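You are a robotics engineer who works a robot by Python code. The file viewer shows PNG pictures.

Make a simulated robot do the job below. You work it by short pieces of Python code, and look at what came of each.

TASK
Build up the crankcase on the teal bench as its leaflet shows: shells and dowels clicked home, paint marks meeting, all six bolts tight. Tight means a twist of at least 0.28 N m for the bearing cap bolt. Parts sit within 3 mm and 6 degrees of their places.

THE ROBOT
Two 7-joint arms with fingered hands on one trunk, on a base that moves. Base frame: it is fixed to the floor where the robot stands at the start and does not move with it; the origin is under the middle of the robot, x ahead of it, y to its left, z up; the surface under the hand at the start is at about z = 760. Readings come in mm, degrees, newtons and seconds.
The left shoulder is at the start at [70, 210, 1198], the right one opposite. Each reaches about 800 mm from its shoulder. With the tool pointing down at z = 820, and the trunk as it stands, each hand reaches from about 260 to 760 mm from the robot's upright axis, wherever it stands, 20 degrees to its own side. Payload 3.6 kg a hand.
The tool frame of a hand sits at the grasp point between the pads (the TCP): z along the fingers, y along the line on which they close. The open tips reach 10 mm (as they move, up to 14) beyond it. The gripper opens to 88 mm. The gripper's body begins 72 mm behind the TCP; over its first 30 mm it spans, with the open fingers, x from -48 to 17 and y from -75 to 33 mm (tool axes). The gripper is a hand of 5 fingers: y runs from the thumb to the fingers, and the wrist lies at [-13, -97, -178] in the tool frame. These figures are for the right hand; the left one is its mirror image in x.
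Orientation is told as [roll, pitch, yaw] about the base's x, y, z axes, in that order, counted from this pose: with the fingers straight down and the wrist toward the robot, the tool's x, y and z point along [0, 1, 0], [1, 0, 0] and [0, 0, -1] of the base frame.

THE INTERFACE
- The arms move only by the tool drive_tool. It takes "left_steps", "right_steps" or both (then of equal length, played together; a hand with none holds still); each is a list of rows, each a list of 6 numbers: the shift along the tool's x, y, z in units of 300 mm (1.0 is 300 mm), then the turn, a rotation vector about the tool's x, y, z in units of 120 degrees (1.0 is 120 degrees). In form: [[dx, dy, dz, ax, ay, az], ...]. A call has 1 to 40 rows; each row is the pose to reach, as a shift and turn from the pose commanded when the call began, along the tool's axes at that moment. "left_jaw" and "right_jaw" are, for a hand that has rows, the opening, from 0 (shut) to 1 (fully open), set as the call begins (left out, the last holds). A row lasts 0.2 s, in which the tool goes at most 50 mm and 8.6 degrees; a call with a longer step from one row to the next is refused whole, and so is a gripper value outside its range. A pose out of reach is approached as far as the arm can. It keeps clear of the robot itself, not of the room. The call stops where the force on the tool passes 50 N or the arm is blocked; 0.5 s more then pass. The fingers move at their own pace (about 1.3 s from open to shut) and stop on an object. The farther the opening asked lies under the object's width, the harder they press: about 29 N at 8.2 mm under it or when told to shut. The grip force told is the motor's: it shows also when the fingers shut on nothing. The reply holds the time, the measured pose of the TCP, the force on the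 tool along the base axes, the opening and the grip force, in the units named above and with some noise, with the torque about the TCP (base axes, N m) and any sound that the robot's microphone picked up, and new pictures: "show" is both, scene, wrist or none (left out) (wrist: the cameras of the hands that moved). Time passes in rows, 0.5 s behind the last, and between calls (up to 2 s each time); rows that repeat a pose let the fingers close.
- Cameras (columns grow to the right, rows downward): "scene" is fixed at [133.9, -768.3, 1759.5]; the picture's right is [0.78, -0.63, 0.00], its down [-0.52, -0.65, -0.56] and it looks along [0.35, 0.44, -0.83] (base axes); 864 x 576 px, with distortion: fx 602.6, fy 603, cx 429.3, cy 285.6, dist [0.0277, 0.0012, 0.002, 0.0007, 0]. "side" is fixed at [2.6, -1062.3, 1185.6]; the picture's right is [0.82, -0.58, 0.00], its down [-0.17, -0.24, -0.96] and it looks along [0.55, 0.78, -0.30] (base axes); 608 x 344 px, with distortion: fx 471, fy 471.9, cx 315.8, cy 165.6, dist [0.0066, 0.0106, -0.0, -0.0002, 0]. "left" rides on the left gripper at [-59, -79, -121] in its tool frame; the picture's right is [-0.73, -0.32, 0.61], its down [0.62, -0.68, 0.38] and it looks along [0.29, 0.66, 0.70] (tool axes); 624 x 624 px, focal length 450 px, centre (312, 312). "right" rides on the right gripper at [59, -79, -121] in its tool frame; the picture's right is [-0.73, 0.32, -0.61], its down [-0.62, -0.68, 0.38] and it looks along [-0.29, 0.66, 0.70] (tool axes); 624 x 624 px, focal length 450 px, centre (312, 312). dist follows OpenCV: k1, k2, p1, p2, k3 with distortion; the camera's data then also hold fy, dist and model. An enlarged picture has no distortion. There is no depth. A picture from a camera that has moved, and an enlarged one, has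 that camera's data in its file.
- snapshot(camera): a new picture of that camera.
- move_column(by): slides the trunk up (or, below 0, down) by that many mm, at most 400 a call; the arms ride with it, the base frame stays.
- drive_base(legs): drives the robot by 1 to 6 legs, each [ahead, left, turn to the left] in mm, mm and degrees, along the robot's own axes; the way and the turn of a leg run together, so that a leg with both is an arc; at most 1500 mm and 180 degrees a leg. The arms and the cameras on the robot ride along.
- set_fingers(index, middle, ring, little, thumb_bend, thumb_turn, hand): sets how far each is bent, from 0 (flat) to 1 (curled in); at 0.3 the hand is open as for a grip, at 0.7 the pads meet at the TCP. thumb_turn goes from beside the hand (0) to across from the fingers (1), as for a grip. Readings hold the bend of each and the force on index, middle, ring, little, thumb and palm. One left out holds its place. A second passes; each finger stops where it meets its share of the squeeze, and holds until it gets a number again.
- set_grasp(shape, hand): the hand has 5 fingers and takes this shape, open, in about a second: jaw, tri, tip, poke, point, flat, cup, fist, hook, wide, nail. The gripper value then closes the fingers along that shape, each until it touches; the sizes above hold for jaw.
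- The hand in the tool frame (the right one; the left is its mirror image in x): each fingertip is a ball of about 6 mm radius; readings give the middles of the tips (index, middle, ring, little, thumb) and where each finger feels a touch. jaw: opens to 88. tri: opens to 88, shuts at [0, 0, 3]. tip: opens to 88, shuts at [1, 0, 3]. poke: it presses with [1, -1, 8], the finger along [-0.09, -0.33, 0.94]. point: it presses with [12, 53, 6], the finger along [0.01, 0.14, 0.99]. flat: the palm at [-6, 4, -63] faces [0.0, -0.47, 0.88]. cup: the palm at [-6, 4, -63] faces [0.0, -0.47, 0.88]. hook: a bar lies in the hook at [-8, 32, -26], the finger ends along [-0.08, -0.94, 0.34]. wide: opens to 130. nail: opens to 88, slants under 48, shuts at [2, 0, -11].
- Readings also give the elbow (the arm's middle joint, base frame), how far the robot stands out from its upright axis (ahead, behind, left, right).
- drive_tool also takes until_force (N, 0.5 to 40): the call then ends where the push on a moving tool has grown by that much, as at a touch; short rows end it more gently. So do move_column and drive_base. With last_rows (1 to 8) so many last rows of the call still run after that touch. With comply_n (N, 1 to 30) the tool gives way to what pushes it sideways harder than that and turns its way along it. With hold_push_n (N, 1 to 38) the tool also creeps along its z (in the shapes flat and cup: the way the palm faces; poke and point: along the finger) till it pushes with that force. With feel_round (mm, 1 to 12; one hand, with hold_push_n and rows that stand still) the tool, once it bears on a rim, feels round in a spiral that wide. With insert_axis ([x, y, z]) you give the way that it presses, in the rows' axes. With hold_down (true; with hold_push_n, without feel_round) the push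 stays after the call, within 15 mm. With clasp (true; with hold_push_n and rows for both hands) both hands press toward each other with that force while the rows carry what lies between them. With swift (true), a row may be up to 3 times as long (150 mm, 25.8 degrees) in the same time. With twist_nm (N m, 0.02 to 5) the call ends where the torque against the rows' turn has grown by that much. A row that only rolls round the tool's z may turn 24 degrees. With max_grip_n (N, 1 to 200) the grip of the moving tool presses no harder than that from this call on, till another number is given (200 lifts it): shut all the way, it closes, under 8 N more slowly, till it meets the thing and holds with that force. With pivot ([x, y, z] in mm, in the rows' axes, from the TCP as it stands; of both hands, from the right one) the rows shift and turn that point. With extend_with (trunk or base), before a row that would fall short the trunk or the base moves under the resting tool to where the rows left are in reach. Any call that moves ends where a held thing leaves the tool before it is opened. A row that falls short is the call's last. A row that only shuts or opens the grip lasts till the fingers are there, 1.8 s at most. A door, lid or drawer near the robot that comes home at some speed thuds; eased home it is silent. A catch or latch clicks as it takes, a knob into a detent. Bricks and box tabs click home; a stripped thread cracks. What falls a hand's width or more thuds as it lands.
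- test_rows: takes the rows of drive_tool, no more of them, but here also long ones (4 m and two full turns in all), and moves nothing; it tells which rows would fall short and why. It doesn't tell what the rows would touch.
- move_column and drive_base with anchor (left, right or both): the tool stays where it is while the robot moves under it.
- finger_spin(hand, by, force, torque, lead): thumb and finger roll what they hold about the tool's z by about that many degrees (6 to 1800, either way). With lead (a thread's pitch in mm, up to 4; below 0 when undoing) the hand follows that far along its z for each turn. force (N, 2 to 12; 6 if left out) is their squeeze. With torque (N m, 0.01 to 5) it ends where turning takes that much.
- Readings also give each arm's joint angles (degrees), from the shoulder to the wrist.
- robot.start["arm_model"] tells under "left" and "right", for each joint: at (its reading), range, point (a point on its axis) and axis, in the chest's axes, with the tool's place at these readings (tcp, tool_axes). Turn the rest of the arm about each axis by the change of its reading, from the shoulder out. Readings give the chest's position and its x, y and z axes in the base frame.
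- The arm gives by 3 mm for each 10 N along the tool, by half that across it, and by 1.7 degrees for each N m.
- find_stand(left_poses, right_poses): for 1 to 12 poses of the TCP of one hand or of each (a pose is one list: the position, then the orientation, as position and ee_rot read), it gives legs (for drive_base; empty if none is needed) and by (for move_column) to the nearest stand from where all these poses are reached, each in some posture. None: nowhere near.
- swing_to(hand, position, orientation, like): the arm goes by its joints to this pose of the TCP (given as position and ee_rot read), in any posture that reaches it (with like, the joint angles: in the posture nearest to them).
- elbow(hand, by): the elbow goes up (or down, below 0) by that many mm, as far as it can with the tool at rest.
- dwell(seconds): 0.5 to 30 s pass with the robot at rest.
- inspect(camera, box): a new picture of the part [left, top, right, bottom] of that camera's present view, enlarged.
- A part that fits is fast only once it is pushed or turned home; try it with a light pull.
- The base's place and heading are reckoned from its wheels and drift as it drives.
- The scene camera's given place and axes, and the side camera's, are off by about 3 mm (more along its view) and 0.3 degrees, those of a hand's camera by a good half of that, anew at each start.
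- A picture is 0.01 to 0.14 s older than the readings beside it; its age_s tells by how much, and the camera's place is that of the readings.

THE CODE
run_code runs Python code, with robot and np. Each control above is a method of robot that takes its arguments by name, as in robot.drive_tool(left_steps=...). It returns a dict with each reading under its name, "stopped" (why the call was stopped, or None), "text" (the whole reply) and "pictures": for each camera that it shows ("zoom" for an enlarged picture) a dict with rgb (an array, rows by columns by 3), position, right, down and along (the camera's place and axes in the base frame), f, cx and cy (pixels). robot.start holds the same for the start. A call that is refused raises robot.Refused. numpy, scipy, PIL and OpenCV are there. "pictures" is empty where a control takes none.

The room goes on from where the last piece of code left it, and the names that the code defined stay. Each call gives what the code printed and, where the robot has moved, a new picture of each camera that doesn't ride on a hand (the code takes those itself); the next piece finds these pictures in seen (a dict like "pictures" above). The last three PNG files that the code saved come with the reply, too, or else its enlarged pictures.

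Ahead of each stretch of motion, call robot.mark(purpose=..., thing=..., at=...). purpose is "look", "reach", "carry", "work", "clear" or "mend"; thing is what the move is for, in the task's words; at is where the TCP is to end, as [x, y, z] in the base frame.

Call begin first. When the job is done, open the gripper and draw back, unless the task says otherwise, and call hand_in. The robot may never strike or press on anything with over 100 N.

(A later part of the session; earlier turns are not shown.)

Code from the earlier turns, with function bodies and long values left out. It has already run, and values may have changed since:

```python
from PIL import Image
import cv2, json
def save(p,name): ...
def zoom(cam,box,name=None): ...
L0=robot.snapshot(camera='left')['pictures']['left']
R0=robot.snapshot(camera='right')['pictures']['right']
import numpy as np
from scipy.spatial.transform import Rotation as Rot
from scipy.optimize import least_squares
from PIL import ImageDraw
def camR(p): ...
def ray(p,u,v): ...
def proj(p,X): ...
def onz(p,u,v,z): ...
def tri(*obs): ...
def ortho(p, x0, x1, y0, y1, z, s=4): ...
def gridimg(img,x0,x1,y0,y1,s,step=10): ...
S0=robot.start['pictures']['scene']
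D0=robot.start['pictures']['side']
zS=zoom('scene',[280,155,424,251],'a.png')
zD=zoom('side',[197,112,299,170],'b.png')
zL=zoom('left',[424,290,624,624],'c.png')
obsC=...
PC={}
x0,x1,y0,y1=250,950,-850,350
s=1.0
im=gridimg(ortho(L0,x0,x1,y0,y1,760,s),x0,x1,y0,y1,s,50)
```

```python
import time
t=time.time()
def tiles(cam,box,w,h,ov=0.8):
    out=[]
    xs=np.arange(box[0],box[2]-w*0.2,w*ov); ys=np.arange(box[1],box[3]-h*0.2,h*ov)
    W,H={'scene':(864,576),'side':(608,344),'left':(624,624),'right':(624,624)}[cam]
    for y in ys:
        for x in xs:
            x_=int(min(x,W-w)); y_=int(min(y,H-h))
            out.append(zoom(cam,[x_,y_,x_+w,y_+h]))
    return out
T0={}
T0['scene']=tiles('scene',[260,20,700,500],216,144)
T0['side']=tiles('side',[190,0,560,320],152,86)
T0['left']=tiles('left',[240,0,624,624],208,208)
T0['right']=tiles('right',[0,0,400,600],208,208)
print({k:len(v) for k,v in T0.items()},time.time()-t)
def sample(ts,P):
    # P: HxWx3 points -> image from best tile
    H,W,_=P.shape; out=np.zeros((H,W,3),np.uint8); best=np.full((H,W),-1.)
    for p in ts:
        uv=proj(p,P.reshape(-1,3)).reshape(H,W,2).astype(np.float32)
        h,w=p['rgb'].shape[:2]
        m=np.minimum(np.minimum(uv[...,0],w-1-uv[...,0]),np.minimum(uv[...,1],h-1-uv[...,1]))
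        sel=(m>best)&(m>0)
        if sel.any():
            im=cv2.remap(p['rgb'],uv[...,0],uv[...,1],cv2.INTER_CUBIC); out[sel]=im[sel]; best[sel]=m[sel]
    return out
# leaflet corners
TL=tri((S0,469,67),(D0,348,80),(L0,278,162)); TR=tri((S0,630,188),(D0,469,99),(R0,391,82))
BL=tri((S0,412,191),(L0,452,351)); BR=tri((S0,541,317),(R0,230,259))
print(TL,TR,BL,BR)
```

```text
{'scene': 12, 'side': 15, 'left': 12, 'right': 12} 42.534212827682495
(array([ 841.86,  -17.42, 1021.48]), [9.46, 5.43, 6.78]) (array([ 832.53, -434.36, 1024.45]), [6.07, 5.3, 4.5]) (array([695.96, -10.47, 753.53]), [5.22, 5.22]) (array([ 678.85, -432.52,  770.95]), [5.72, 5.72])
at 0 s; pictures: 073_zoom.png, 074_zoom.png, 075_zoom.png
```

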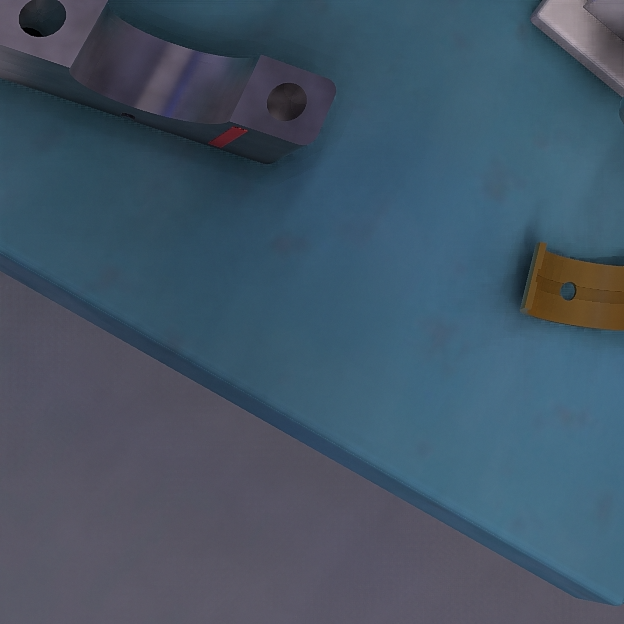

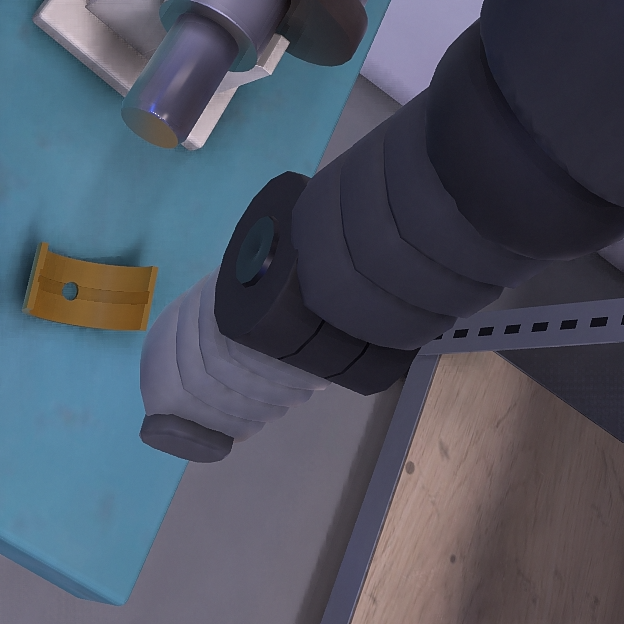

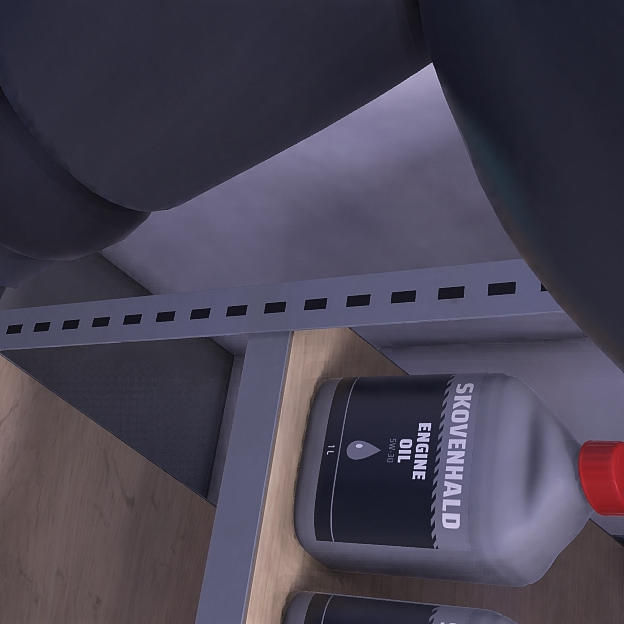

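```python
O=np.array([843,-12,1021.]); eu=np.array([-5,-420,0.]); eu/=np.linalg.norm(eu); ev=np.array([-147,2,-259.]); ev-=eu*(ev@eu); ev/=np.linalg.norm(ev)
s=2.5
U,V=np.meshgrid(np.arange(-30,450,1/s),np.arange(-30,330,1/s))
PL=O+U[...,None]*eu+V[...,None]*ev
rect={k:sample(T0[k],PL) for k in T0}
big=np.vstack([np.hstack([rect['scene'],rect['side']]),np.hstack([rect['left'],rect['right']])])
Image.fromarray(big).resize((1400,1050)).save('a.png')
sift=cv2.SIFT_create(6000)
g={k:cv2.cvtColor(rect[k],cv2.COLOR_RGB2GRAY) for k in rect}
kd={k:sift.detectAndCompute(g[k],None) for k in g}
Hs={'scene':np.eye(3)}
for k in ['side','left','right']:
    m=cv2.BFMatcher().knnMatch(kd['scene'][1],kd[k][1],k=2)
    good=[a for a,b in m if a.distance<0.75*b.distance]
    A=np.array([kd['scene'][0][a.queryIdx].pt for a in good]);B=np.array([kd[k][0][a.trainIdx].pt for a in good])
    H,inl=cv2.findHomography(A,B,cv2.RANSAC,1.0); Hs[k]=H
    print(k,len(good),inl.sum(), A[inl.ravel()>0].min(0),A[inl.ravel()>0].max(0))
```

```text
side 1676 1187 [ 89.67 113.65] [1099.5  839.6]
left 1098 629 [ 99.1  117.75] [856.23 835.68]
right 1118 607 [204.46 119.34] [1121.76  855.9 ]
at 0 s; pictures: a.png
```

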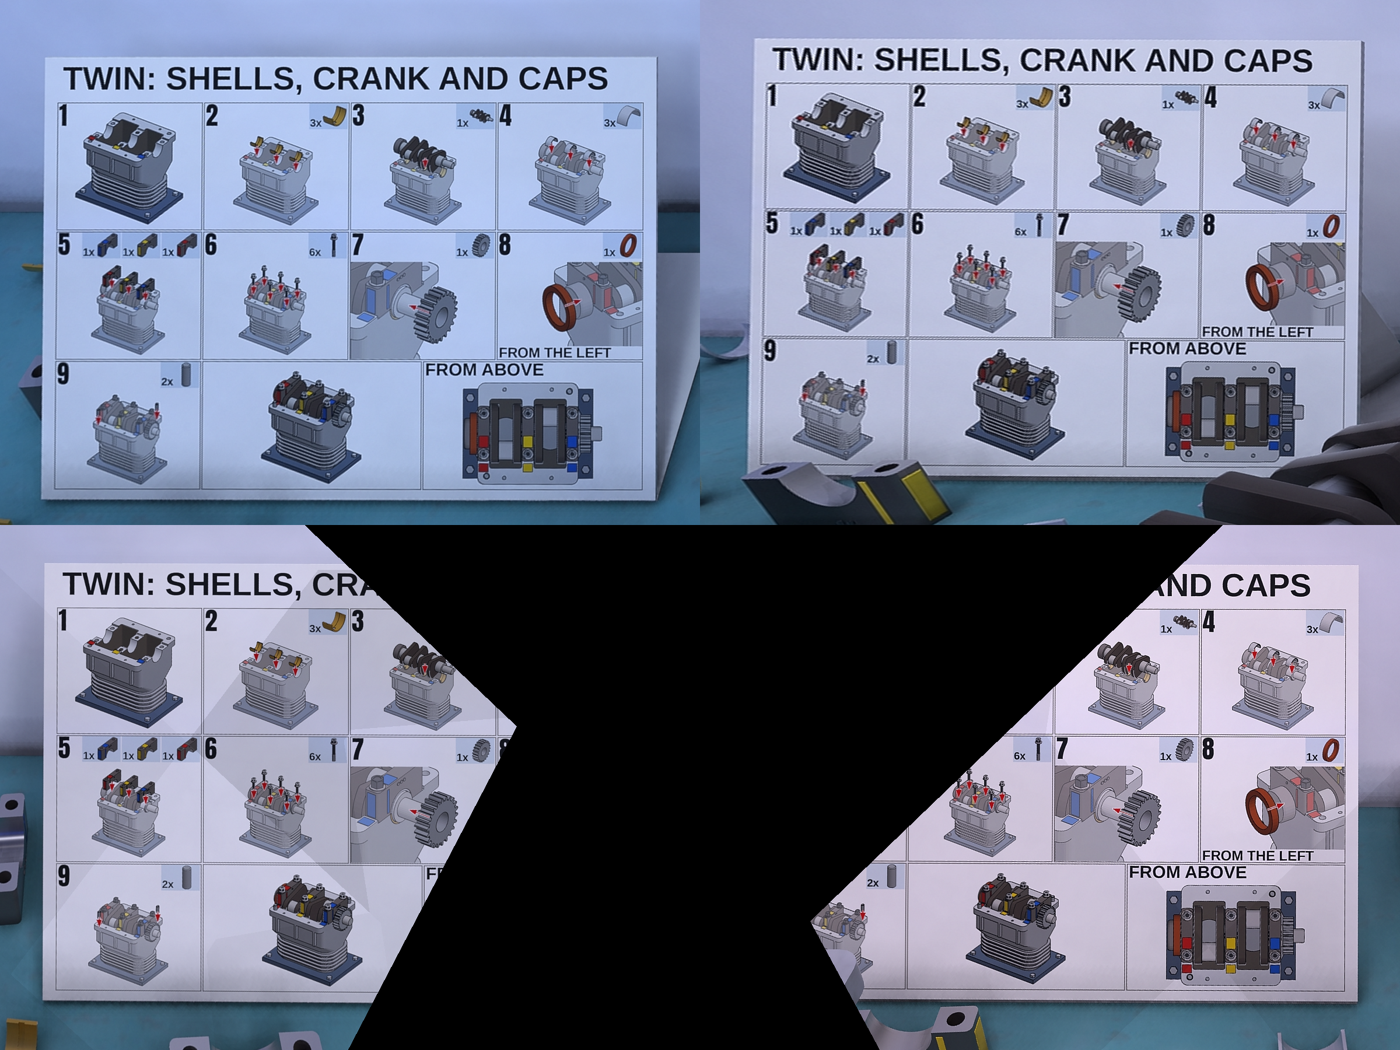

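```python
c1=zoom('scene',[360,310,540,480],'a.png')
c2=zoom('right',[0,260,260,540],'b.png')
c3=zoom('side',[240,215,392,315],'c.png')
```

```text
at 0 s; pictures: a.png, b.png, c.png
```

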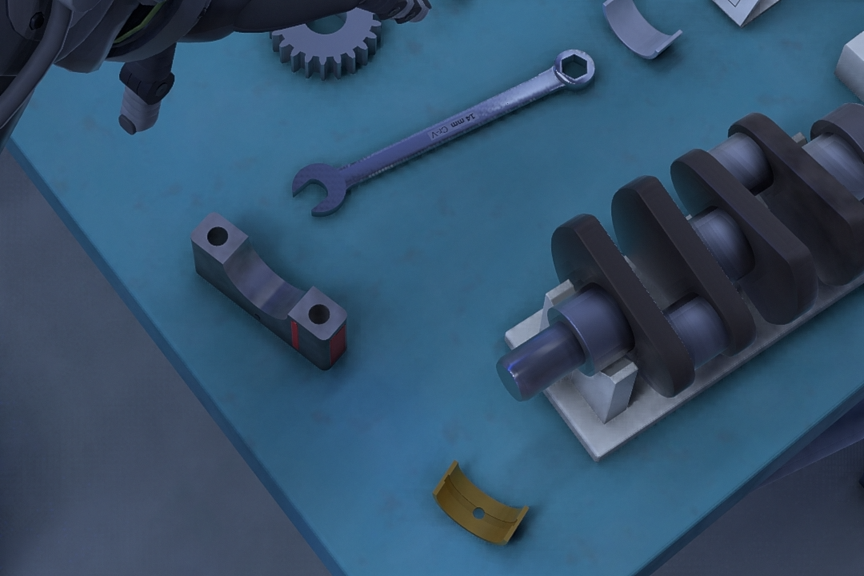

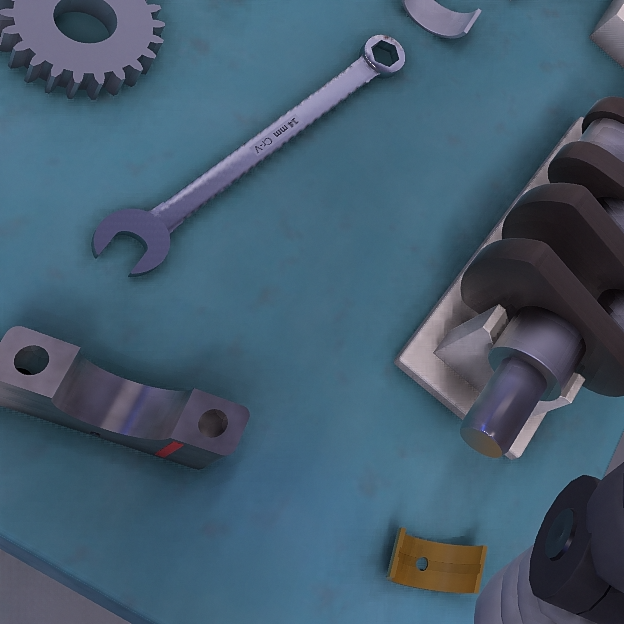

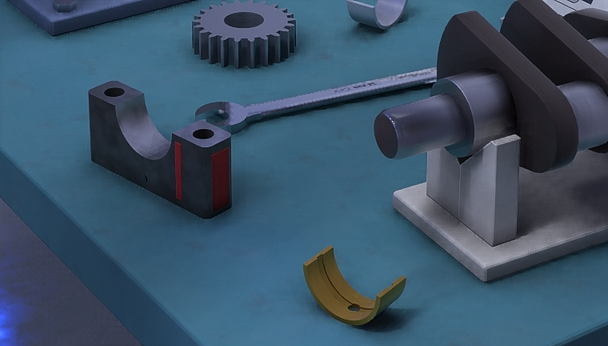

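```python
B0=np.array([[0,1,0],[1,0,0],[0,0,-1.]]).T
def Rtool(rpy): return Rot.from_euler('xyz',rpy,degrees=True).as_matrix()@B0
def rpy_of(R): return Rot.from_matrix(R@B0.T).as_euler('xyz',degrees=True)
def tips_world(r,h):
    return np.array(r[h+'_position'])+np.array(r[h+'_fingertips'])@Rtool(r[h+'_ee_rot']).T
def drawpts(p,X,name,rad=6,color=(255,255,0)):
    im=Image.fromarray(p['rgb']).convert('RGB'); d=ImageDraw.Draw(im)
    for x in np.atleast_2d(X):
        u,v=proj(p,x)[0]; rr=max(2,rad*p['f']/np.linalg.norm(x-p['position']))
        d.ellipse([u-rr,v-rr,u+rr,v+rr],outline=color)
    im.save(name)
c4=zoom('scene',[230,15,374,111]); drawpts(c4,tips_world(robot.start,'left'),'a.png')
c5=zoom('side',[215,10,330,90]); drawpts(c5,tips_world(robot.start,'left'),'b.png')
c6=zoom('scene',[330,260,474,356]); drawpts(c6,tips_world(robot.start,'right'),'c.png')
```

```text
at 0 s; pictures: a.png, b.png, c.png
```

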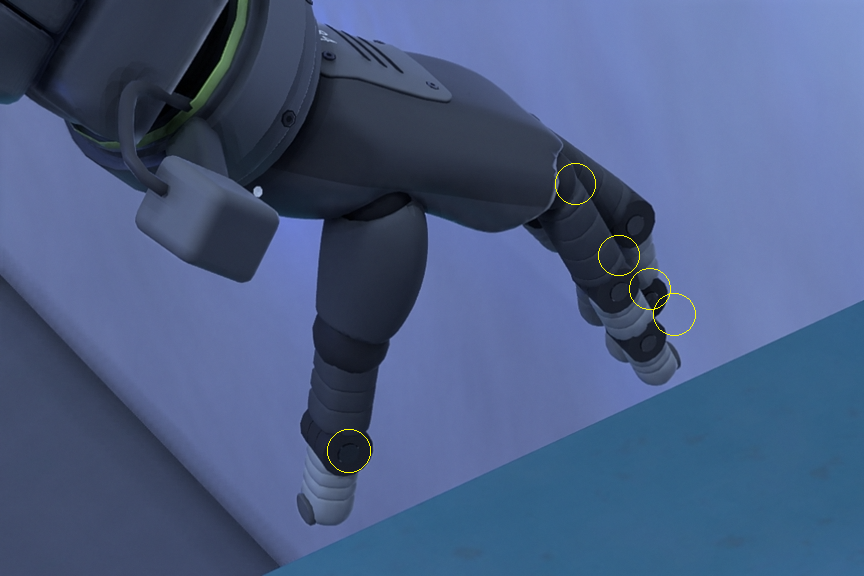

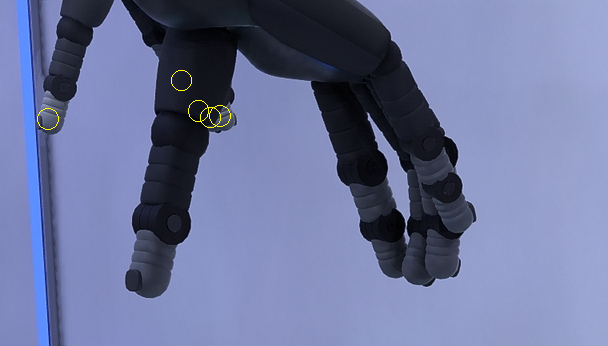

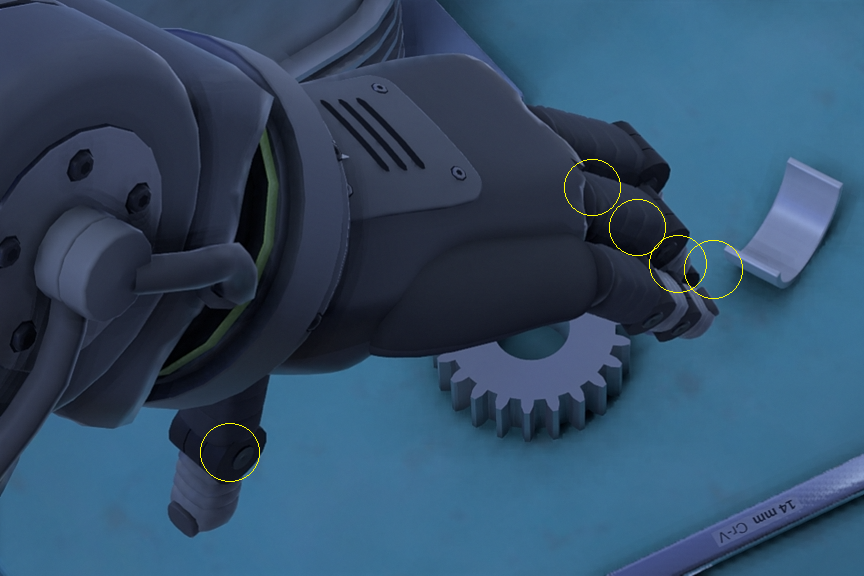

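```python
def camname(p):
    pos=np.array(p['position'])
    if np.linalg.norm(pos-S0['position'])<1: return 'scene'
    if np.linalg.norm(pos-D0['position'])<1: return 'side'
    return p.get('name')
base={'scene':S0,'side':D0,'left':L0,'right':R0}
def nm(p):
    for k,b in base.items():
        if np.linalg.norm(np.array(p['position'])-b['position'])<3: return k
def obsdir(p,u,v): return (nm(p),camR(p)@ray(p,u,v)[1])
pts=[] # (list of (cam,dir_cam), known or None, weight)
mask={k:(rect[k].sum(2)>0) for k in rect}
for uu in np.linspace(120,1080,7):
    for vv in np.linspace(130,820,5):
        o=[]
        for k in ['scene','side','left','right']:
            q=Hs[k]@np.array([uu,vv,1]); q=q[:2]/q[2]
            if not mask[k][int(q[1]),int(q[0])]: continue
            X=O+(q[0]/2.5-30)*eu+(q[1]/2.5-30)*ev
            d=camR(base[k])@(X-base[k]['position']); o.append((k,d/np.linalg.norm(d)))
        pts.append((o,None,0.0002,'leaf'))
for k,o in obsC.items(): pts.append(([obsdir(*a) for a in o],None,0.0005,k))
extra={'rc1':[(c1,217.5,236),(c2,31.5,360),(c3,114,92)],'rc2':[(c1,319,314),(c2,212.5,423.5),(c3,203.5,133.5)],
'ring':[(c1,573.5,66.5),(c2,385,53)],'nose':[(c1,509,380),(c2,481,442),(c3,385,136)],'gh':[(c1,479,512.5),(c2,422,563.5),(c3,354,306.5)],
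'st1':[(c1,505,335),(c2,396,361),(c3,393,194)],'st2':[(c1,597,458),(c2,513,458),(c3,486,267)],'gear':[(c2,85,19),(c3,243,19.5)]}
for k,o in extra.items(): pts.append(([obsdir(*a) for a in o],None,0.0008,k))
tl=tips_world(robot.start,'left'); tr=tips_world(robot.start,'right')
pts.append(([obsdir(c4,326,501),obsdir(c5,51,121)],tl[4],0.001,'lth'))
pts.append(([obsdir(c4,656,363)],tl[0],0.001,'lix'))
pts.append(([obsdir(c6,205,503)],tr[4],0.001,'rth'))
cams=['scene','side','left','right']
sig={'scene':(3,5,0.4),'side':(3,5,0.3),'left':(1.7,2.5,0.18),'right':(1.7,2.5,0.18)}
def corrected(b,c):
    R=camR(b); Rn=Rot.from_rotvec(np.radians(c[3:])).as_matrix()@R
    return np.array(b['position'])+R.T@c[:3],Rn
def resid(x,ret=False):
    C={k:corrected(base[k],x[6*i:6*i+6]) for i,k in enumerate(cams)}
    r=[];out={}
    for j,(o,kn,sg,name) in enumerate(pts):
        X=x[24+3*j:27+3*j]; e=[]
        for k,d in o:
            c=C[k][1]@(X-C[k][0]); n=np.linalg.norm(c); c/=n; r+=list((c-d)/sg); e.append(round(np.linalg.norm(c-d)*n,2))
        if kn is not None: r+=list((X-kn)/1.5)
        out[name]=(X,e)
    for i,k in enumerate(cams):
        a,b,c=sig[k]; r+=list(x[6*i:6*i+6]/np.array([a,a,b,c,c,c]))
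    return out if ret else np.array(r)
X0=[]
for o,kn,sg,name in pts:
    if kn is not None: X0.append(kn); continue
    A=np.zeros((3,3));b=np.zeros(3)
    for k,d in o:
        dd=camR(base[k]).T@d; M=np.eye(3)-np.outer(dd,dd);A+=M;b+=M@base[k]['position']
    X0.append(np.linalg.solve(A,b))
sol=least_squares(resid,np.concatenate([np.zeros(24),np.ravel(X0)]),loss='soft_l1')
CORR={k:sol.x[6*i:6*i+6].copy() for i,k in enumerate(cams)}
print(CORR)
for k,v in resid(sol.x,True).items(): print(k,v)
```

```text
{'scene': array([ 2.34, -2.65, -1.6 , -0.48, -0.21, -0.07]), 'side': array([-0.12, -1.39,  1.66,  0.01,  0.05,  0.12]), 'left': array([-0.83, -1.09, -0.21,  0.04,  0.1 , -0.04]), 'right': array([-1.6 , -0.54, -2.9 , -0.06, -0.02, -0.03])}
leaf (array([ 698.48, -411.49,  776.51]), [np.float64(0.05), np.float64(0.06), np.float64(0.03)])
Rn (array([458.68, -17.46, 928.41]), [np.float64(0.15), np.float64(0.06), np.float64(0.01)])
Rf (array([526.93, -18.63, 928.23]), [np.float64(0.02), np.float64(0.1), np.float64(0.01)])
Yn (array([457.48, -92.52, 928.19]), [np.float64(0.08), np.float64(0.08)])
Yf (array([525.31, -93.82, 928.32]), [np.float64(0.13), np.float64(0.28), np.float64(0.02)])
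Bn (array([ 455.97, -167.51,  928.16]), [np.float64(0.09), np.float64(0.08)])
Bf (array([ 523.98, -169.02,  928.33]), [np.float64(0.13), np.float64(0.12)])
Dn (array([421.57, -21.66, 932.35]), [np.float64(0.21), np.float64(0.08), np.float64(0.02)])
Df (array([ 561.02, -164.6 ,  932.26]), [np.float64(0.06), np.float64(0.06)])
s1 (array([418.02, -52.  , 932.5 ]), [np.float64(0.17), np.float64(0.16)])
s2 (array([ 416.73, -131.63,  932.15]), [np.float64(0.08), np.float64(0.08)])
s3 (array([566.07, -54.56, 932.38]), [np.float64(0.22), np.float64(0.48), np.float64(0.06)])
s4 (array([ 564.66, -134.61,  932.42]), [np.float64(0.13), np.float64(0.06), np.float64(0.01)])
red (array([435.56, -16.98, 932.54]), [np.float64(0.03), np.float64(0.18), np.float64(0.02)])
rc1 (array([ 372.15, -362.29,  798.3 ]), [np.float64(0.17), np.float64(0.08), np.float64(0.26)])
rc2 (array([ 386.18, -428.89,  798.38]), [np.float64(0.14), np.float64(0.02), np.float64(0.08)])
ring (array([ 597.36, -390.44,  767.84]), [np.float64(0.3), np.float64(0.07)])
nose (array([ 428.8 , -522.68,  825.36]), [np.float64(0.68), np.float64(0.23), np.float64(0.8)])
gh (array([ 392.44, -547.48,  760.56]), [np.float64(0.09), np.float64(0.01), np.float64(0.04)])
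st1 (array([ 461.8 , -486.2 ,  765.83]), [np.float64(0.7), np.float64(0.42), np.float64(0.85)])
st2 (array([ 455.01, -563.79,  765.46]), [np.float64(0.86), np.float64(0.95), np.float64(1.93)])
gear (array([ 505.62, -281.23,  776.68]), [np.float64(0.01), np.float64(0.04)])
lth (array([ 451.49,  -18.07, 1145.58]), [np.float64(0.54), np.float64(0.41)])
lix (array([ 550.74,  -23.86, 1145.53]), [np.float64(0.3)])
rth (array([ 301.95, -439.08, 1113.47]), [np.float64(0.27)])
at 0 s; pictures: none, as the robot has not moved
```

```python
def fix(p,cam):
    q=dict(p); q['raw']={k:p[k] for k in ('position','right','down','along')}; q['cam']=cam
    pos,R=corrected(p,CORR[cam]); q['position']=pos; q['right'],q['down'],q['along']=R
    return q
def zoomc(cam,box,name=None): return fix(zoom(cam,box,name),cam)
TF={k:[fix(p,k) for p in T0[k]] for k in T0}
SF=fix(S0,'scene'); DF=fix(D0,'side'); LF=fix(L0,'left'); RF=fix(R0,'right')
FULL={'scene':SF,'side':DF,'left':LF,'right':RF}
def Rz(a): return Rot.from_euler('z',a,degrees=True).as_matrix()
def Rx(a): return Rot.from_euler('x',a,degrees=True).as_matrix()
def Ry(a): return Rot.from_euler('y',a,degrees=True).as_matrix()
CC=np.array([491.4,-93.15,928.3]); CYAW=-1.09; RC=Rz(CYAW)
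def planeview(ts,O,eu,ev,u0,u1,v0,v1,s,step=10,name=None):
    # picture right = eu, picture up = ev
    U,V=np.meshgrid(np.arange(u0,u1,1/s),np.arange(v1,v0,-1/s))
    img=sample(ts,np.array(O)+U[...,None]*np.array(eu)+V[...,None]*np.array(ev))
    im=Image.fromarray(img); d=ImageDraw.Draw(im,'RGBA')
    if step:
      for u in np.arange(np.ceil(u0/step)*step,u1,step):
        d.line([((u-u0)*s,0),((u-u0)*s,im.height)],fill=(255,255,0,55)); d.text(((u-u0)*s+1,1),'%g'%u,fill=(255,255,0,255))
      for v in np.arange(np.ceil(v0/step)*step,v1,step):
        d.line([(0,(v1-v)*s),(im.width,(v1-v)*s)],fill=(255,255,0,55)); d.text((1,(v1-v)*s+1),'%g'%v,fill=(255,255,0,255))
    if name: im.save(name)
    return im
planeview([fix(zS,'scene')],CC,RC[:,0],RC[:,1],-95,95,-100,100,5,10,'a.png')
planeview([fix(zD,'side')],CC+RC@[0,-86,0],RC[:,0],RC[:,2],-60,60,-35,15,9,5,'b.png')
```

```text
at 0 s; pictures: a.png, b.png
```

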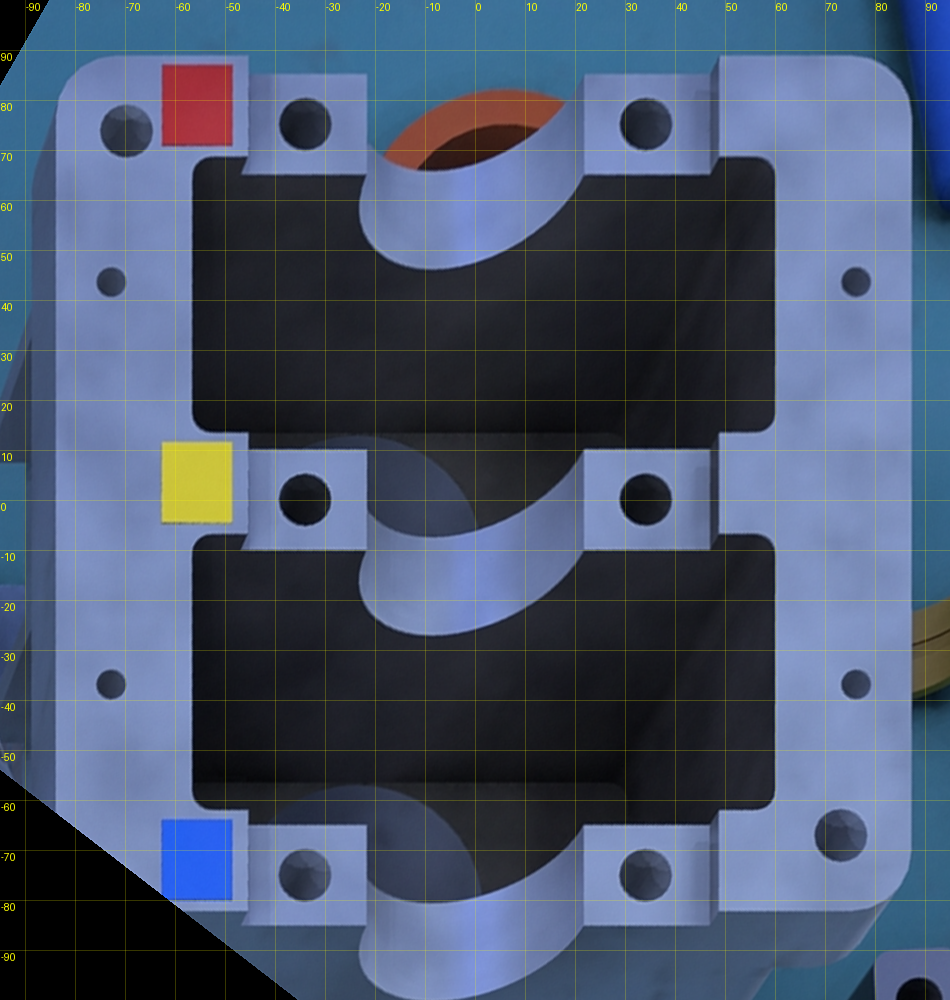

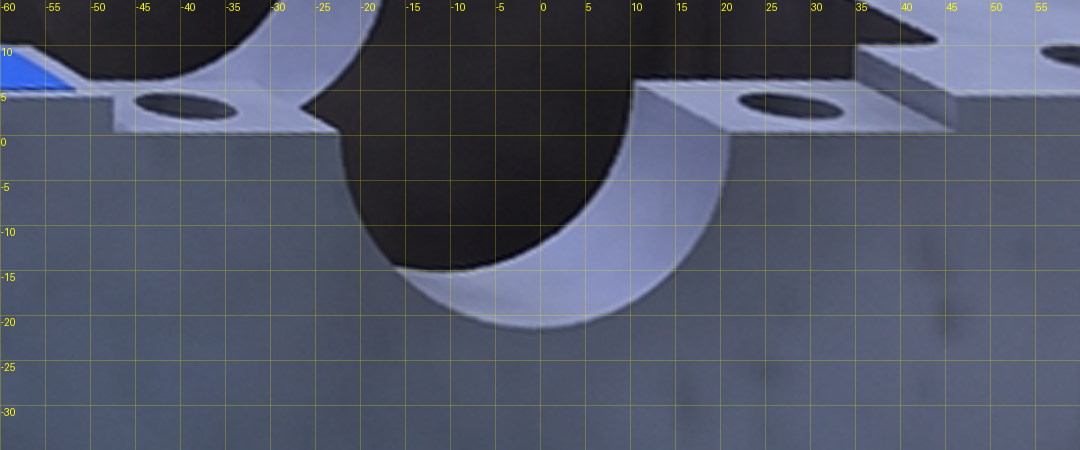

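```python
SZ={'scene':(864,576),'side':(608,344),'left':(624,624),'right':(624,624)}
def zoom_at(cam,X,full=None,mag=6,name=None):
    if full is None:
        full=FULL[cam] if cam in('scene','side') else fix(robot.snapshot(camera=cam)['pictures'][cam],cam)
    u,v=proj(full,X)[0]; W,H=SZ[cam]; w,h=int(np.ceil(W/mag)),int(np.ceil(H/mag))
    x=int(np.clip(u-w/2,0,W-w)); y=int(np.clip(v-h/2,0,H-h))
    return zoomc(cam,[x,y,x+w,y+h],name)
def crop(p,X,half_mm,out=500):
    # virtual camera crop about X
    u,v=proj(p,X)[0]; d=(np.array(X)-p['position'])@p['along']; h=half_mm*p['f']/d; k=out/(2*h)
    M=np.array([[k,0,out/2-k*u],[0,k,out/2-k*v]])
    q=dict(p); q['rgb']=cv2.warpAffine(p['rgb'],M,(out,out),flags=cv2.INTER_CUBIC)
    q['f']=p['f']*k; q['cx']=k*p['cx']+M[0,2]; q['cy']=k*p['cy']+M[1,2]
    if 'fy' in p: q['fy']=p['fy']*k
    return q
def shell_lines(Ro=21.5,Ri=19,w=18):
    # local: x across ends, y axis, z towards opening; origin at bore centre
    t=np.radians(np.linspace(180,360,25)); L=[]
    for y in(-w/2,w/2):
        L.append(np.array([[r*np.cos(a),y,r*np.sin(a)] for r,ts in((Ro,t),(Ri,t[::-1])) for a in ts]+[[-Ro,y,0]]))
    for x in(-Ro,-Ri,Ri,Ro): L.append(np.array([[x,-w/2,0],[x,w/2,0]]))
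    return L
def overlay(p,items,gain=1.0):
    im=Image.fromarray(np.clip(p['rgb']*float(gain),0,255).astype(np.uint8)).convert('RGB'); d=ImageDraw.Draw(im,'RGBA')
    for lines,pos,R in items:
        for l in lines:
            d.line([tuple(x) for x in proj(p,np.array(pos)+l@np.array(R).T)],fill=(255,40,40,170),width=1)
    return im
def mosaic(ims,cols,name):
    ims=[Image.fromarray(i) if isinstance(i,np.ndarray) else i for i in ims]
    w=max(i.width for i in ims);h=max(i.height for i in ims); rows=(len(ims)+cols-1)//cols
    M=Image.new('RGB',(w*cols,h*rows))
    for i,im in enumerate(ims): M.paste(im,((i%cols)*w,(i//cols)*h))
    M.save(name)
g1=[392,-547,770]
G1v=[crop(zoom_at(c,g1,FULL[c]),g1,35) for c in('scene','side','right')]
s2=[645,-395,770]
S2v=[crop(zoom_at(c,s2,FULL[c]),s2,35) for c in('scene','side','right')]
mosaic([p['rgb'] for p in G1v+S2v],3,'a.png')
```

```text
at 0 s; pictures: a.png
```

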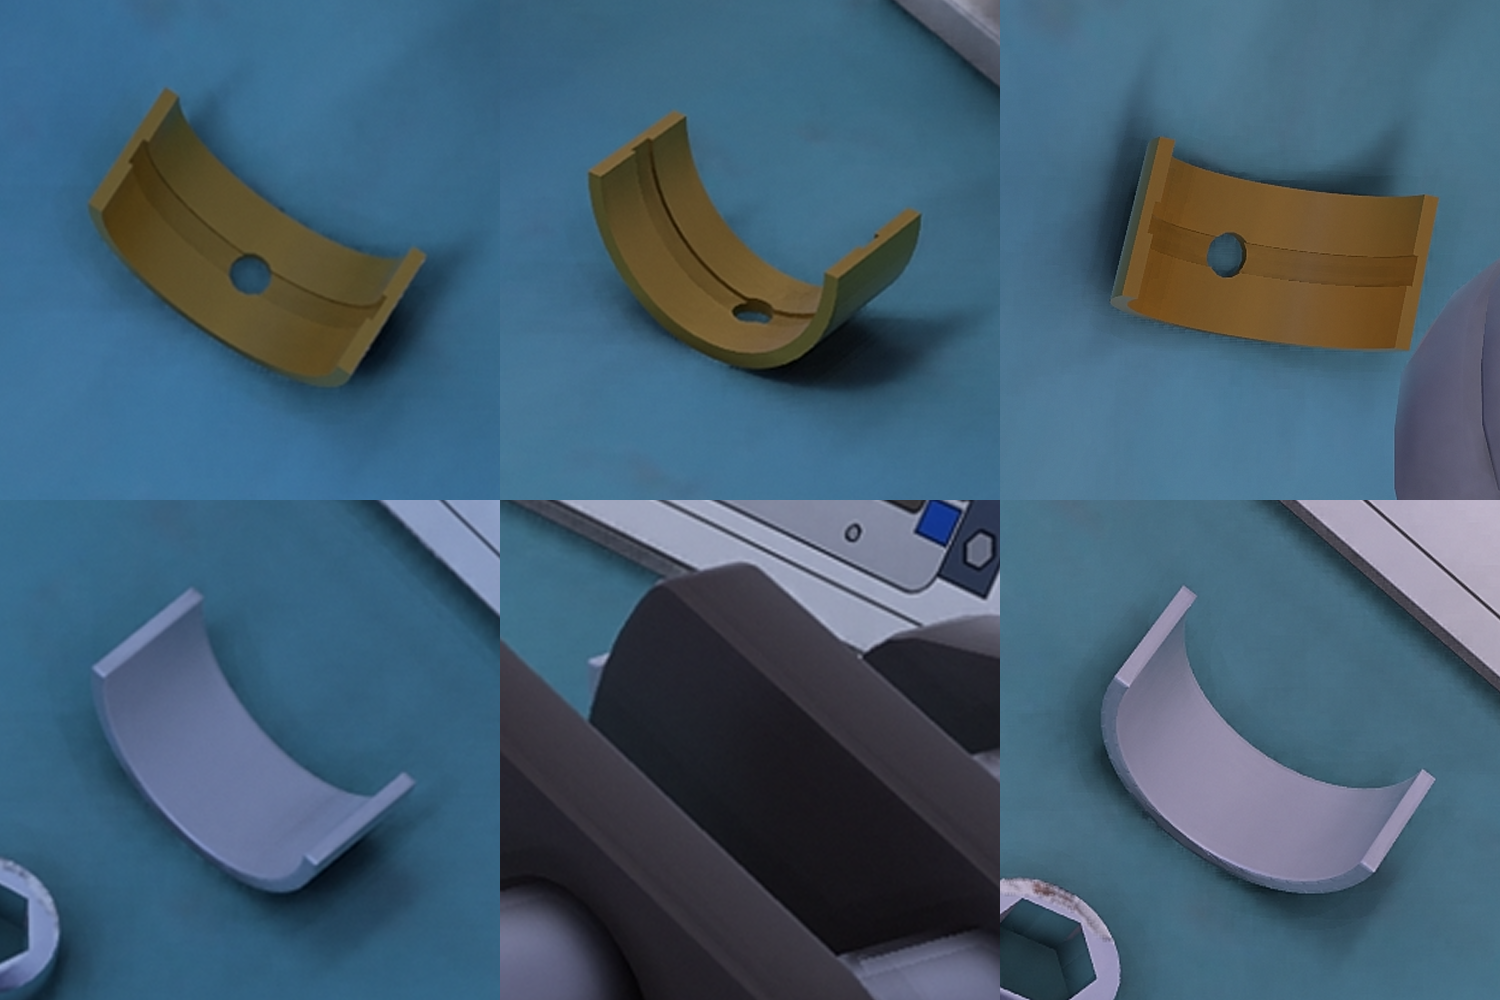

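```python
a,b,c=G1v
cs=[tri((a,166,88),(b,178,111),(c,155,138)),tri((a,89,206),(b,89,173),(c,111,296)),tri((a,426,256),(b,421,213),(c,439,197)),tri((a,351,374),(b,337,280),(c,410,350))]
for x in cs: print(x)
P=np.array([x[0] for x in cs]); print(P.mean(0),np.linalg.norm(P[0]-P[1]),np.linalg.norm(P[0]-P[2]),np.degrees(np.arctan2(*(P[0]+P[1]-P[2]-P[3])[1::-1])))
print(tri((a,172,92),(b,186,116),(c,175,140)))
a,b,c=S2v
cs=[tri((a,193,87),(c,185,86)),tri((a,91,167),(c,114,176)),tri((a,415,281),(c,436,277)),tri((a,320,367),(c,374,371))]
for x in cs: print(x)
P=np.array([x[0] for x in cs]); print(P.mean(0),np.linalg.norm(P[0]-P[1]),np.linalg.norm(P[0]-P[2]),np.degrees(np.arctan2(*(P[0]+P[1]-P[2]-P[3])[1::-1])))
s1=[600,-300,770];g2=[660,0,770];g3=[885,105,770];s3=[890,228,770]
S1v=[crop(zoom_at(c,s1,FULL[c]),s1,35) for c in('scene','side','right')]
G2v=[crop(zoom_at(c,g2,FULL[c]),g2,35) for c in('scene','side','left')]
mosaic([p['rgb'] for p in S1v+G2v],3,'a.png')
G3v=[crop(zoom_at(c,g3,FULL[c]),g3,35) for c in('scene','side','left')]
S3v=[crop(zoom_at(c,s3,FULL[c]),s3,35) for c in('scene','side','left')]
mosaic([p['rgb'] for p in G3v+S3v],3,'b.png')
```

```text
(array([ 395.59, -524.15,  779.19]), [0.08, 0.4, 0.32])
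(array([ 376.35, -529.74,  778.65]), [0.41, 0.36, 0.49])
(array([ 408.06, -565.17,  779.73]), [0.13, 0.22, 0.34])
(array([ 389.02, -571.1 ,  779.55]), [0.18, 0.43, 0.45])
[ 392.26 -547.54  779.28] 20.045532208345403 42.874078905094294 106.96791009661872
(array([ 395.93, -525.96,  779.76]), [0.75, 0.39, 0.55])
(array([ 652.16, -374.12,  779.9 ]), [0.01, 0.01])
(array([ 632.06, -374.85,  779.84]), [0.06, 0.06])
(array([ 654.26, -416.69,  780.12]), [0.12, 0.12])
(array([ 635.36, -417.87,  778.46]), [0.18, 0.18])
[ 643.46 -395.88  779.58] 20.112391031741357 42.62480968513539 93.60622623332613
at 0 s; pictures: a.png, b.png
```

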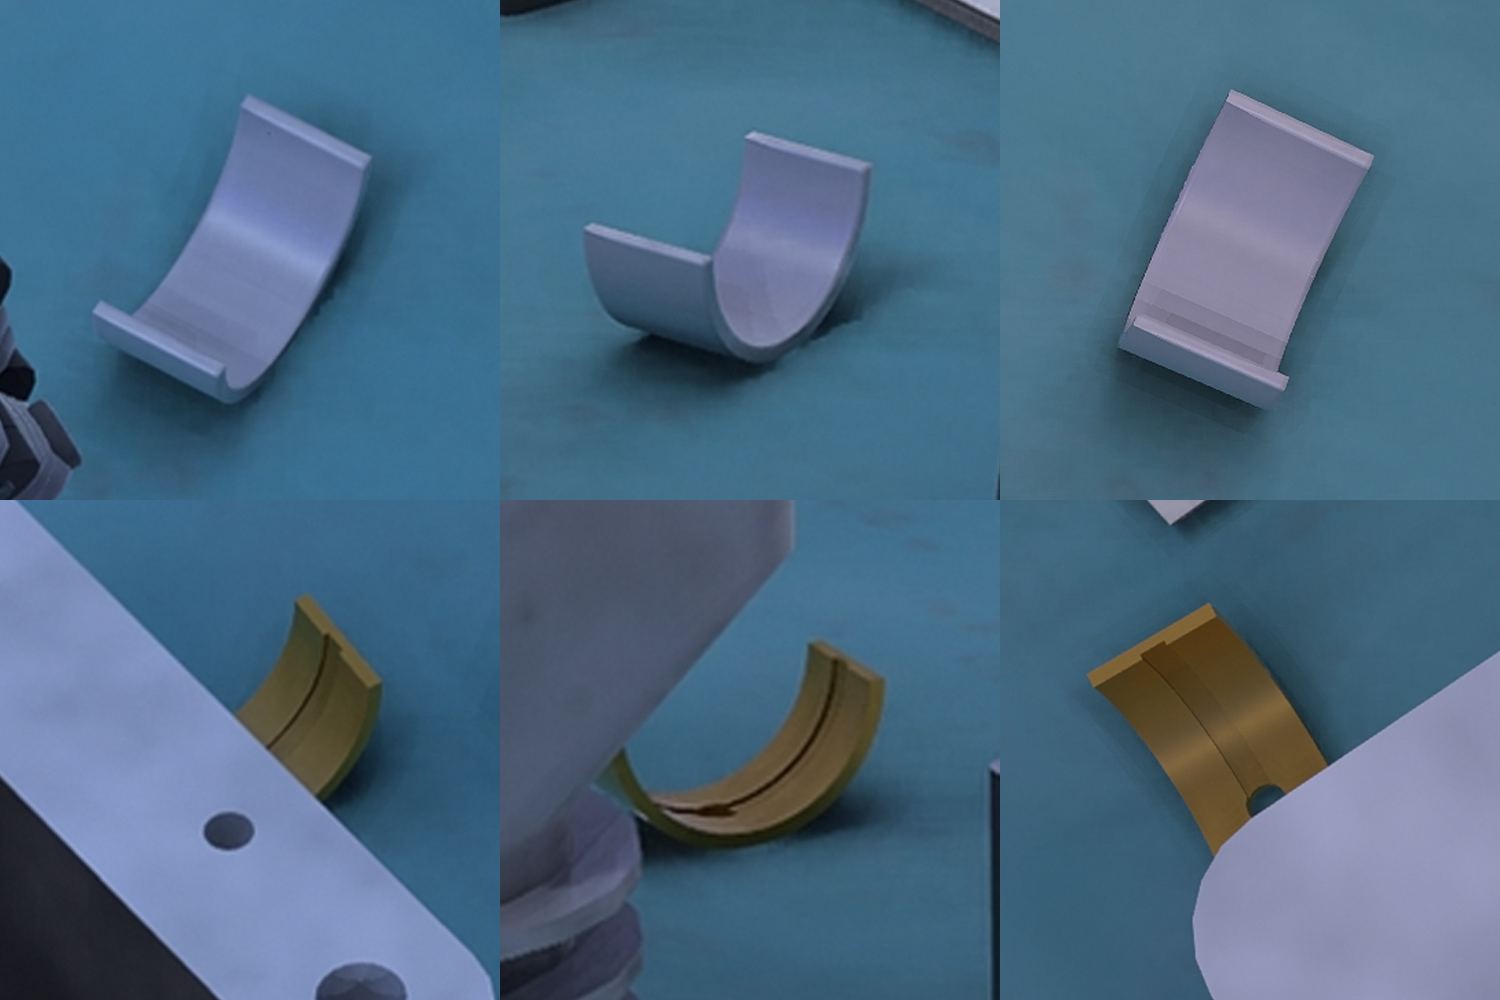

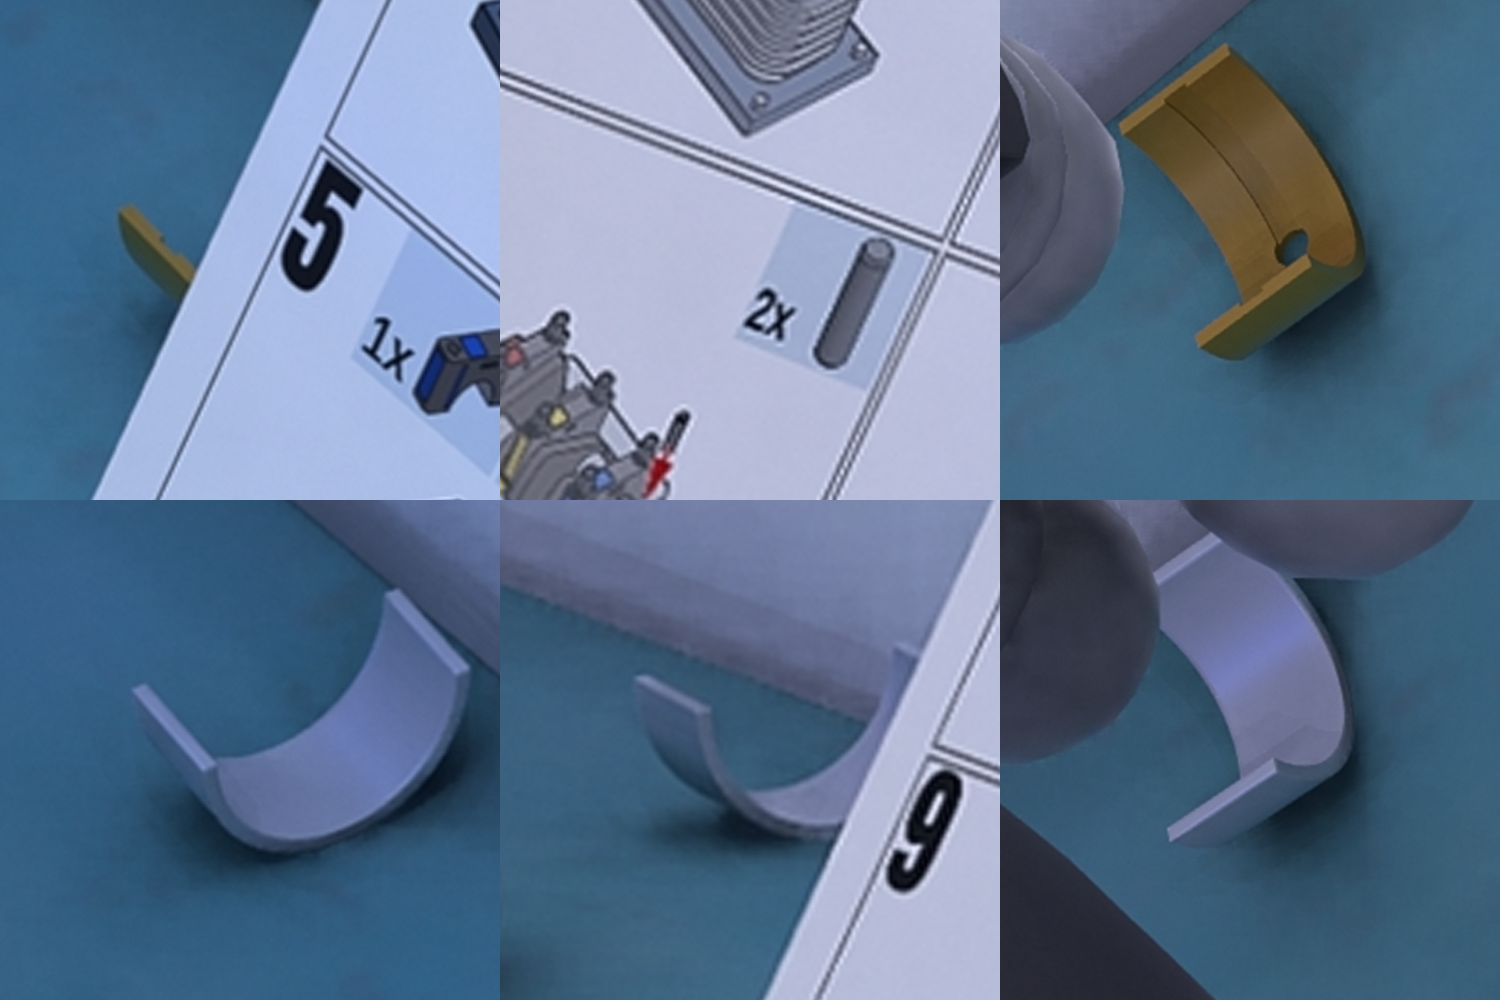

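```python
a,b,c=S1v
cs=[tri((a,248,95),(b,251,130),(c,231,90)),tri((a,372,157),(b,373,164),(c,374,156)),tri((a,93,311),(b,84,231),(c,129,338)),tri((a,219,378),(b,205,265),(c,283,390))]
for x in cs: print(x)
P=np.array([x[0] for x in cs]); print('S1',P.mean(0),np.degrees(np.arctan2(*(P[0]+P[1]-P[2]-P[3])[1::-1])))
a,b,c=G2v
cs=[tri((a,306,94),(b,322,140),(c,88,176)),tri((a,383,184),(b,385,178),(c,211,103))]
print('G2',cs)
a,b,c=G3v
print('G3',tri((a,118,211),(c,196,339)),[onz(c,u,v,779.7) for u,v in((119,124),(227,44),(196,339),(311,263))])
a,b,c=S3v
print('S3',tri((a,132,190),(b,134,181),(c,169,337)),tri((a,207,273),(b,199,214),(c,280,266)),[onz(a,u,v,779.7) for u,v in((132,190),(207,273),(395,89),(470,169))])
print('wall/bench edge',onz(a,295,0,758.3),onz(a,499,178,758.3),onz(G3v[2],250,0,758.3))
bc=[800,30,785]; yc=[645,-140,785]; rc=[379,-395,785]
BCv=[crop(zoom_at(c,bc,FULL[c]),bc,60) for c in('scene','side','left')]
YCv=[crop(zoom_at(c,yc,FULL[c],4),yc,60) for c in('scene','side','left')]
mosaic([p['rgb'] for p in BCv+YCv],3,'a.png')
cr=[550,-535,825]
CRv=[zoom_at(c,cr,FULL[c],m) for c,m in(('scene',5),('side',4),('right',3))]
save(CRv[0],'b.png');save(CRv[2],'c.png')
```

```text
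(array([ 611.95, -284.74,  780.15]), [0.12, 0.15, 0.06])
(array([ 618.98, -303.45,  779.68]), [0.07, 0.03, 0.08])
(array([ 571.33, -299.15,  779.44]), [0.85, 0.27, 1.05])
(array([ 578.65, -317.52,  779.25]), [0.15, 0.1, 0.11])
S1 [ 595.23 -301.22  779.63] 19.388226512531404
G2 [(array([678.94,  11.32, 779.59]), [0.01, 0.31, 0.3]), (array([676.79,  -8.88, 779.67]), [0.25, 0.19, 0.28])]
G3 (array([868.46, 113.79, 780.61]), [0.55, 0.55]) [array([911.09, 110.39, 779.7 ]), array([908.9 ,  90.42, 779.7 ]), array([870.01, 114.41, 779.7 ]), array([866.91,  94.49, 779.7 ])]
S3 (array([878.12, 239.04, 779.5 ]), [0.2, 0.22, 0.41]) (array([875.1 , 218.49, 779.51]), [0.15, 0.16, 0.1]) [array([877.73, 238.66, 779.7 ]), array([874.98, 218.12, 779.7 ]), array([919.93, 232.91, 779.7 ]), array([917.28, 212.75, 779.7 ])]
wall/bench edge [938.17 279.46 758.3 ] [936.27 229.99 758.3 ] [933.78  91.38 758.3 ]
at 0 s; pictures: a.png, b.png, c.png
```

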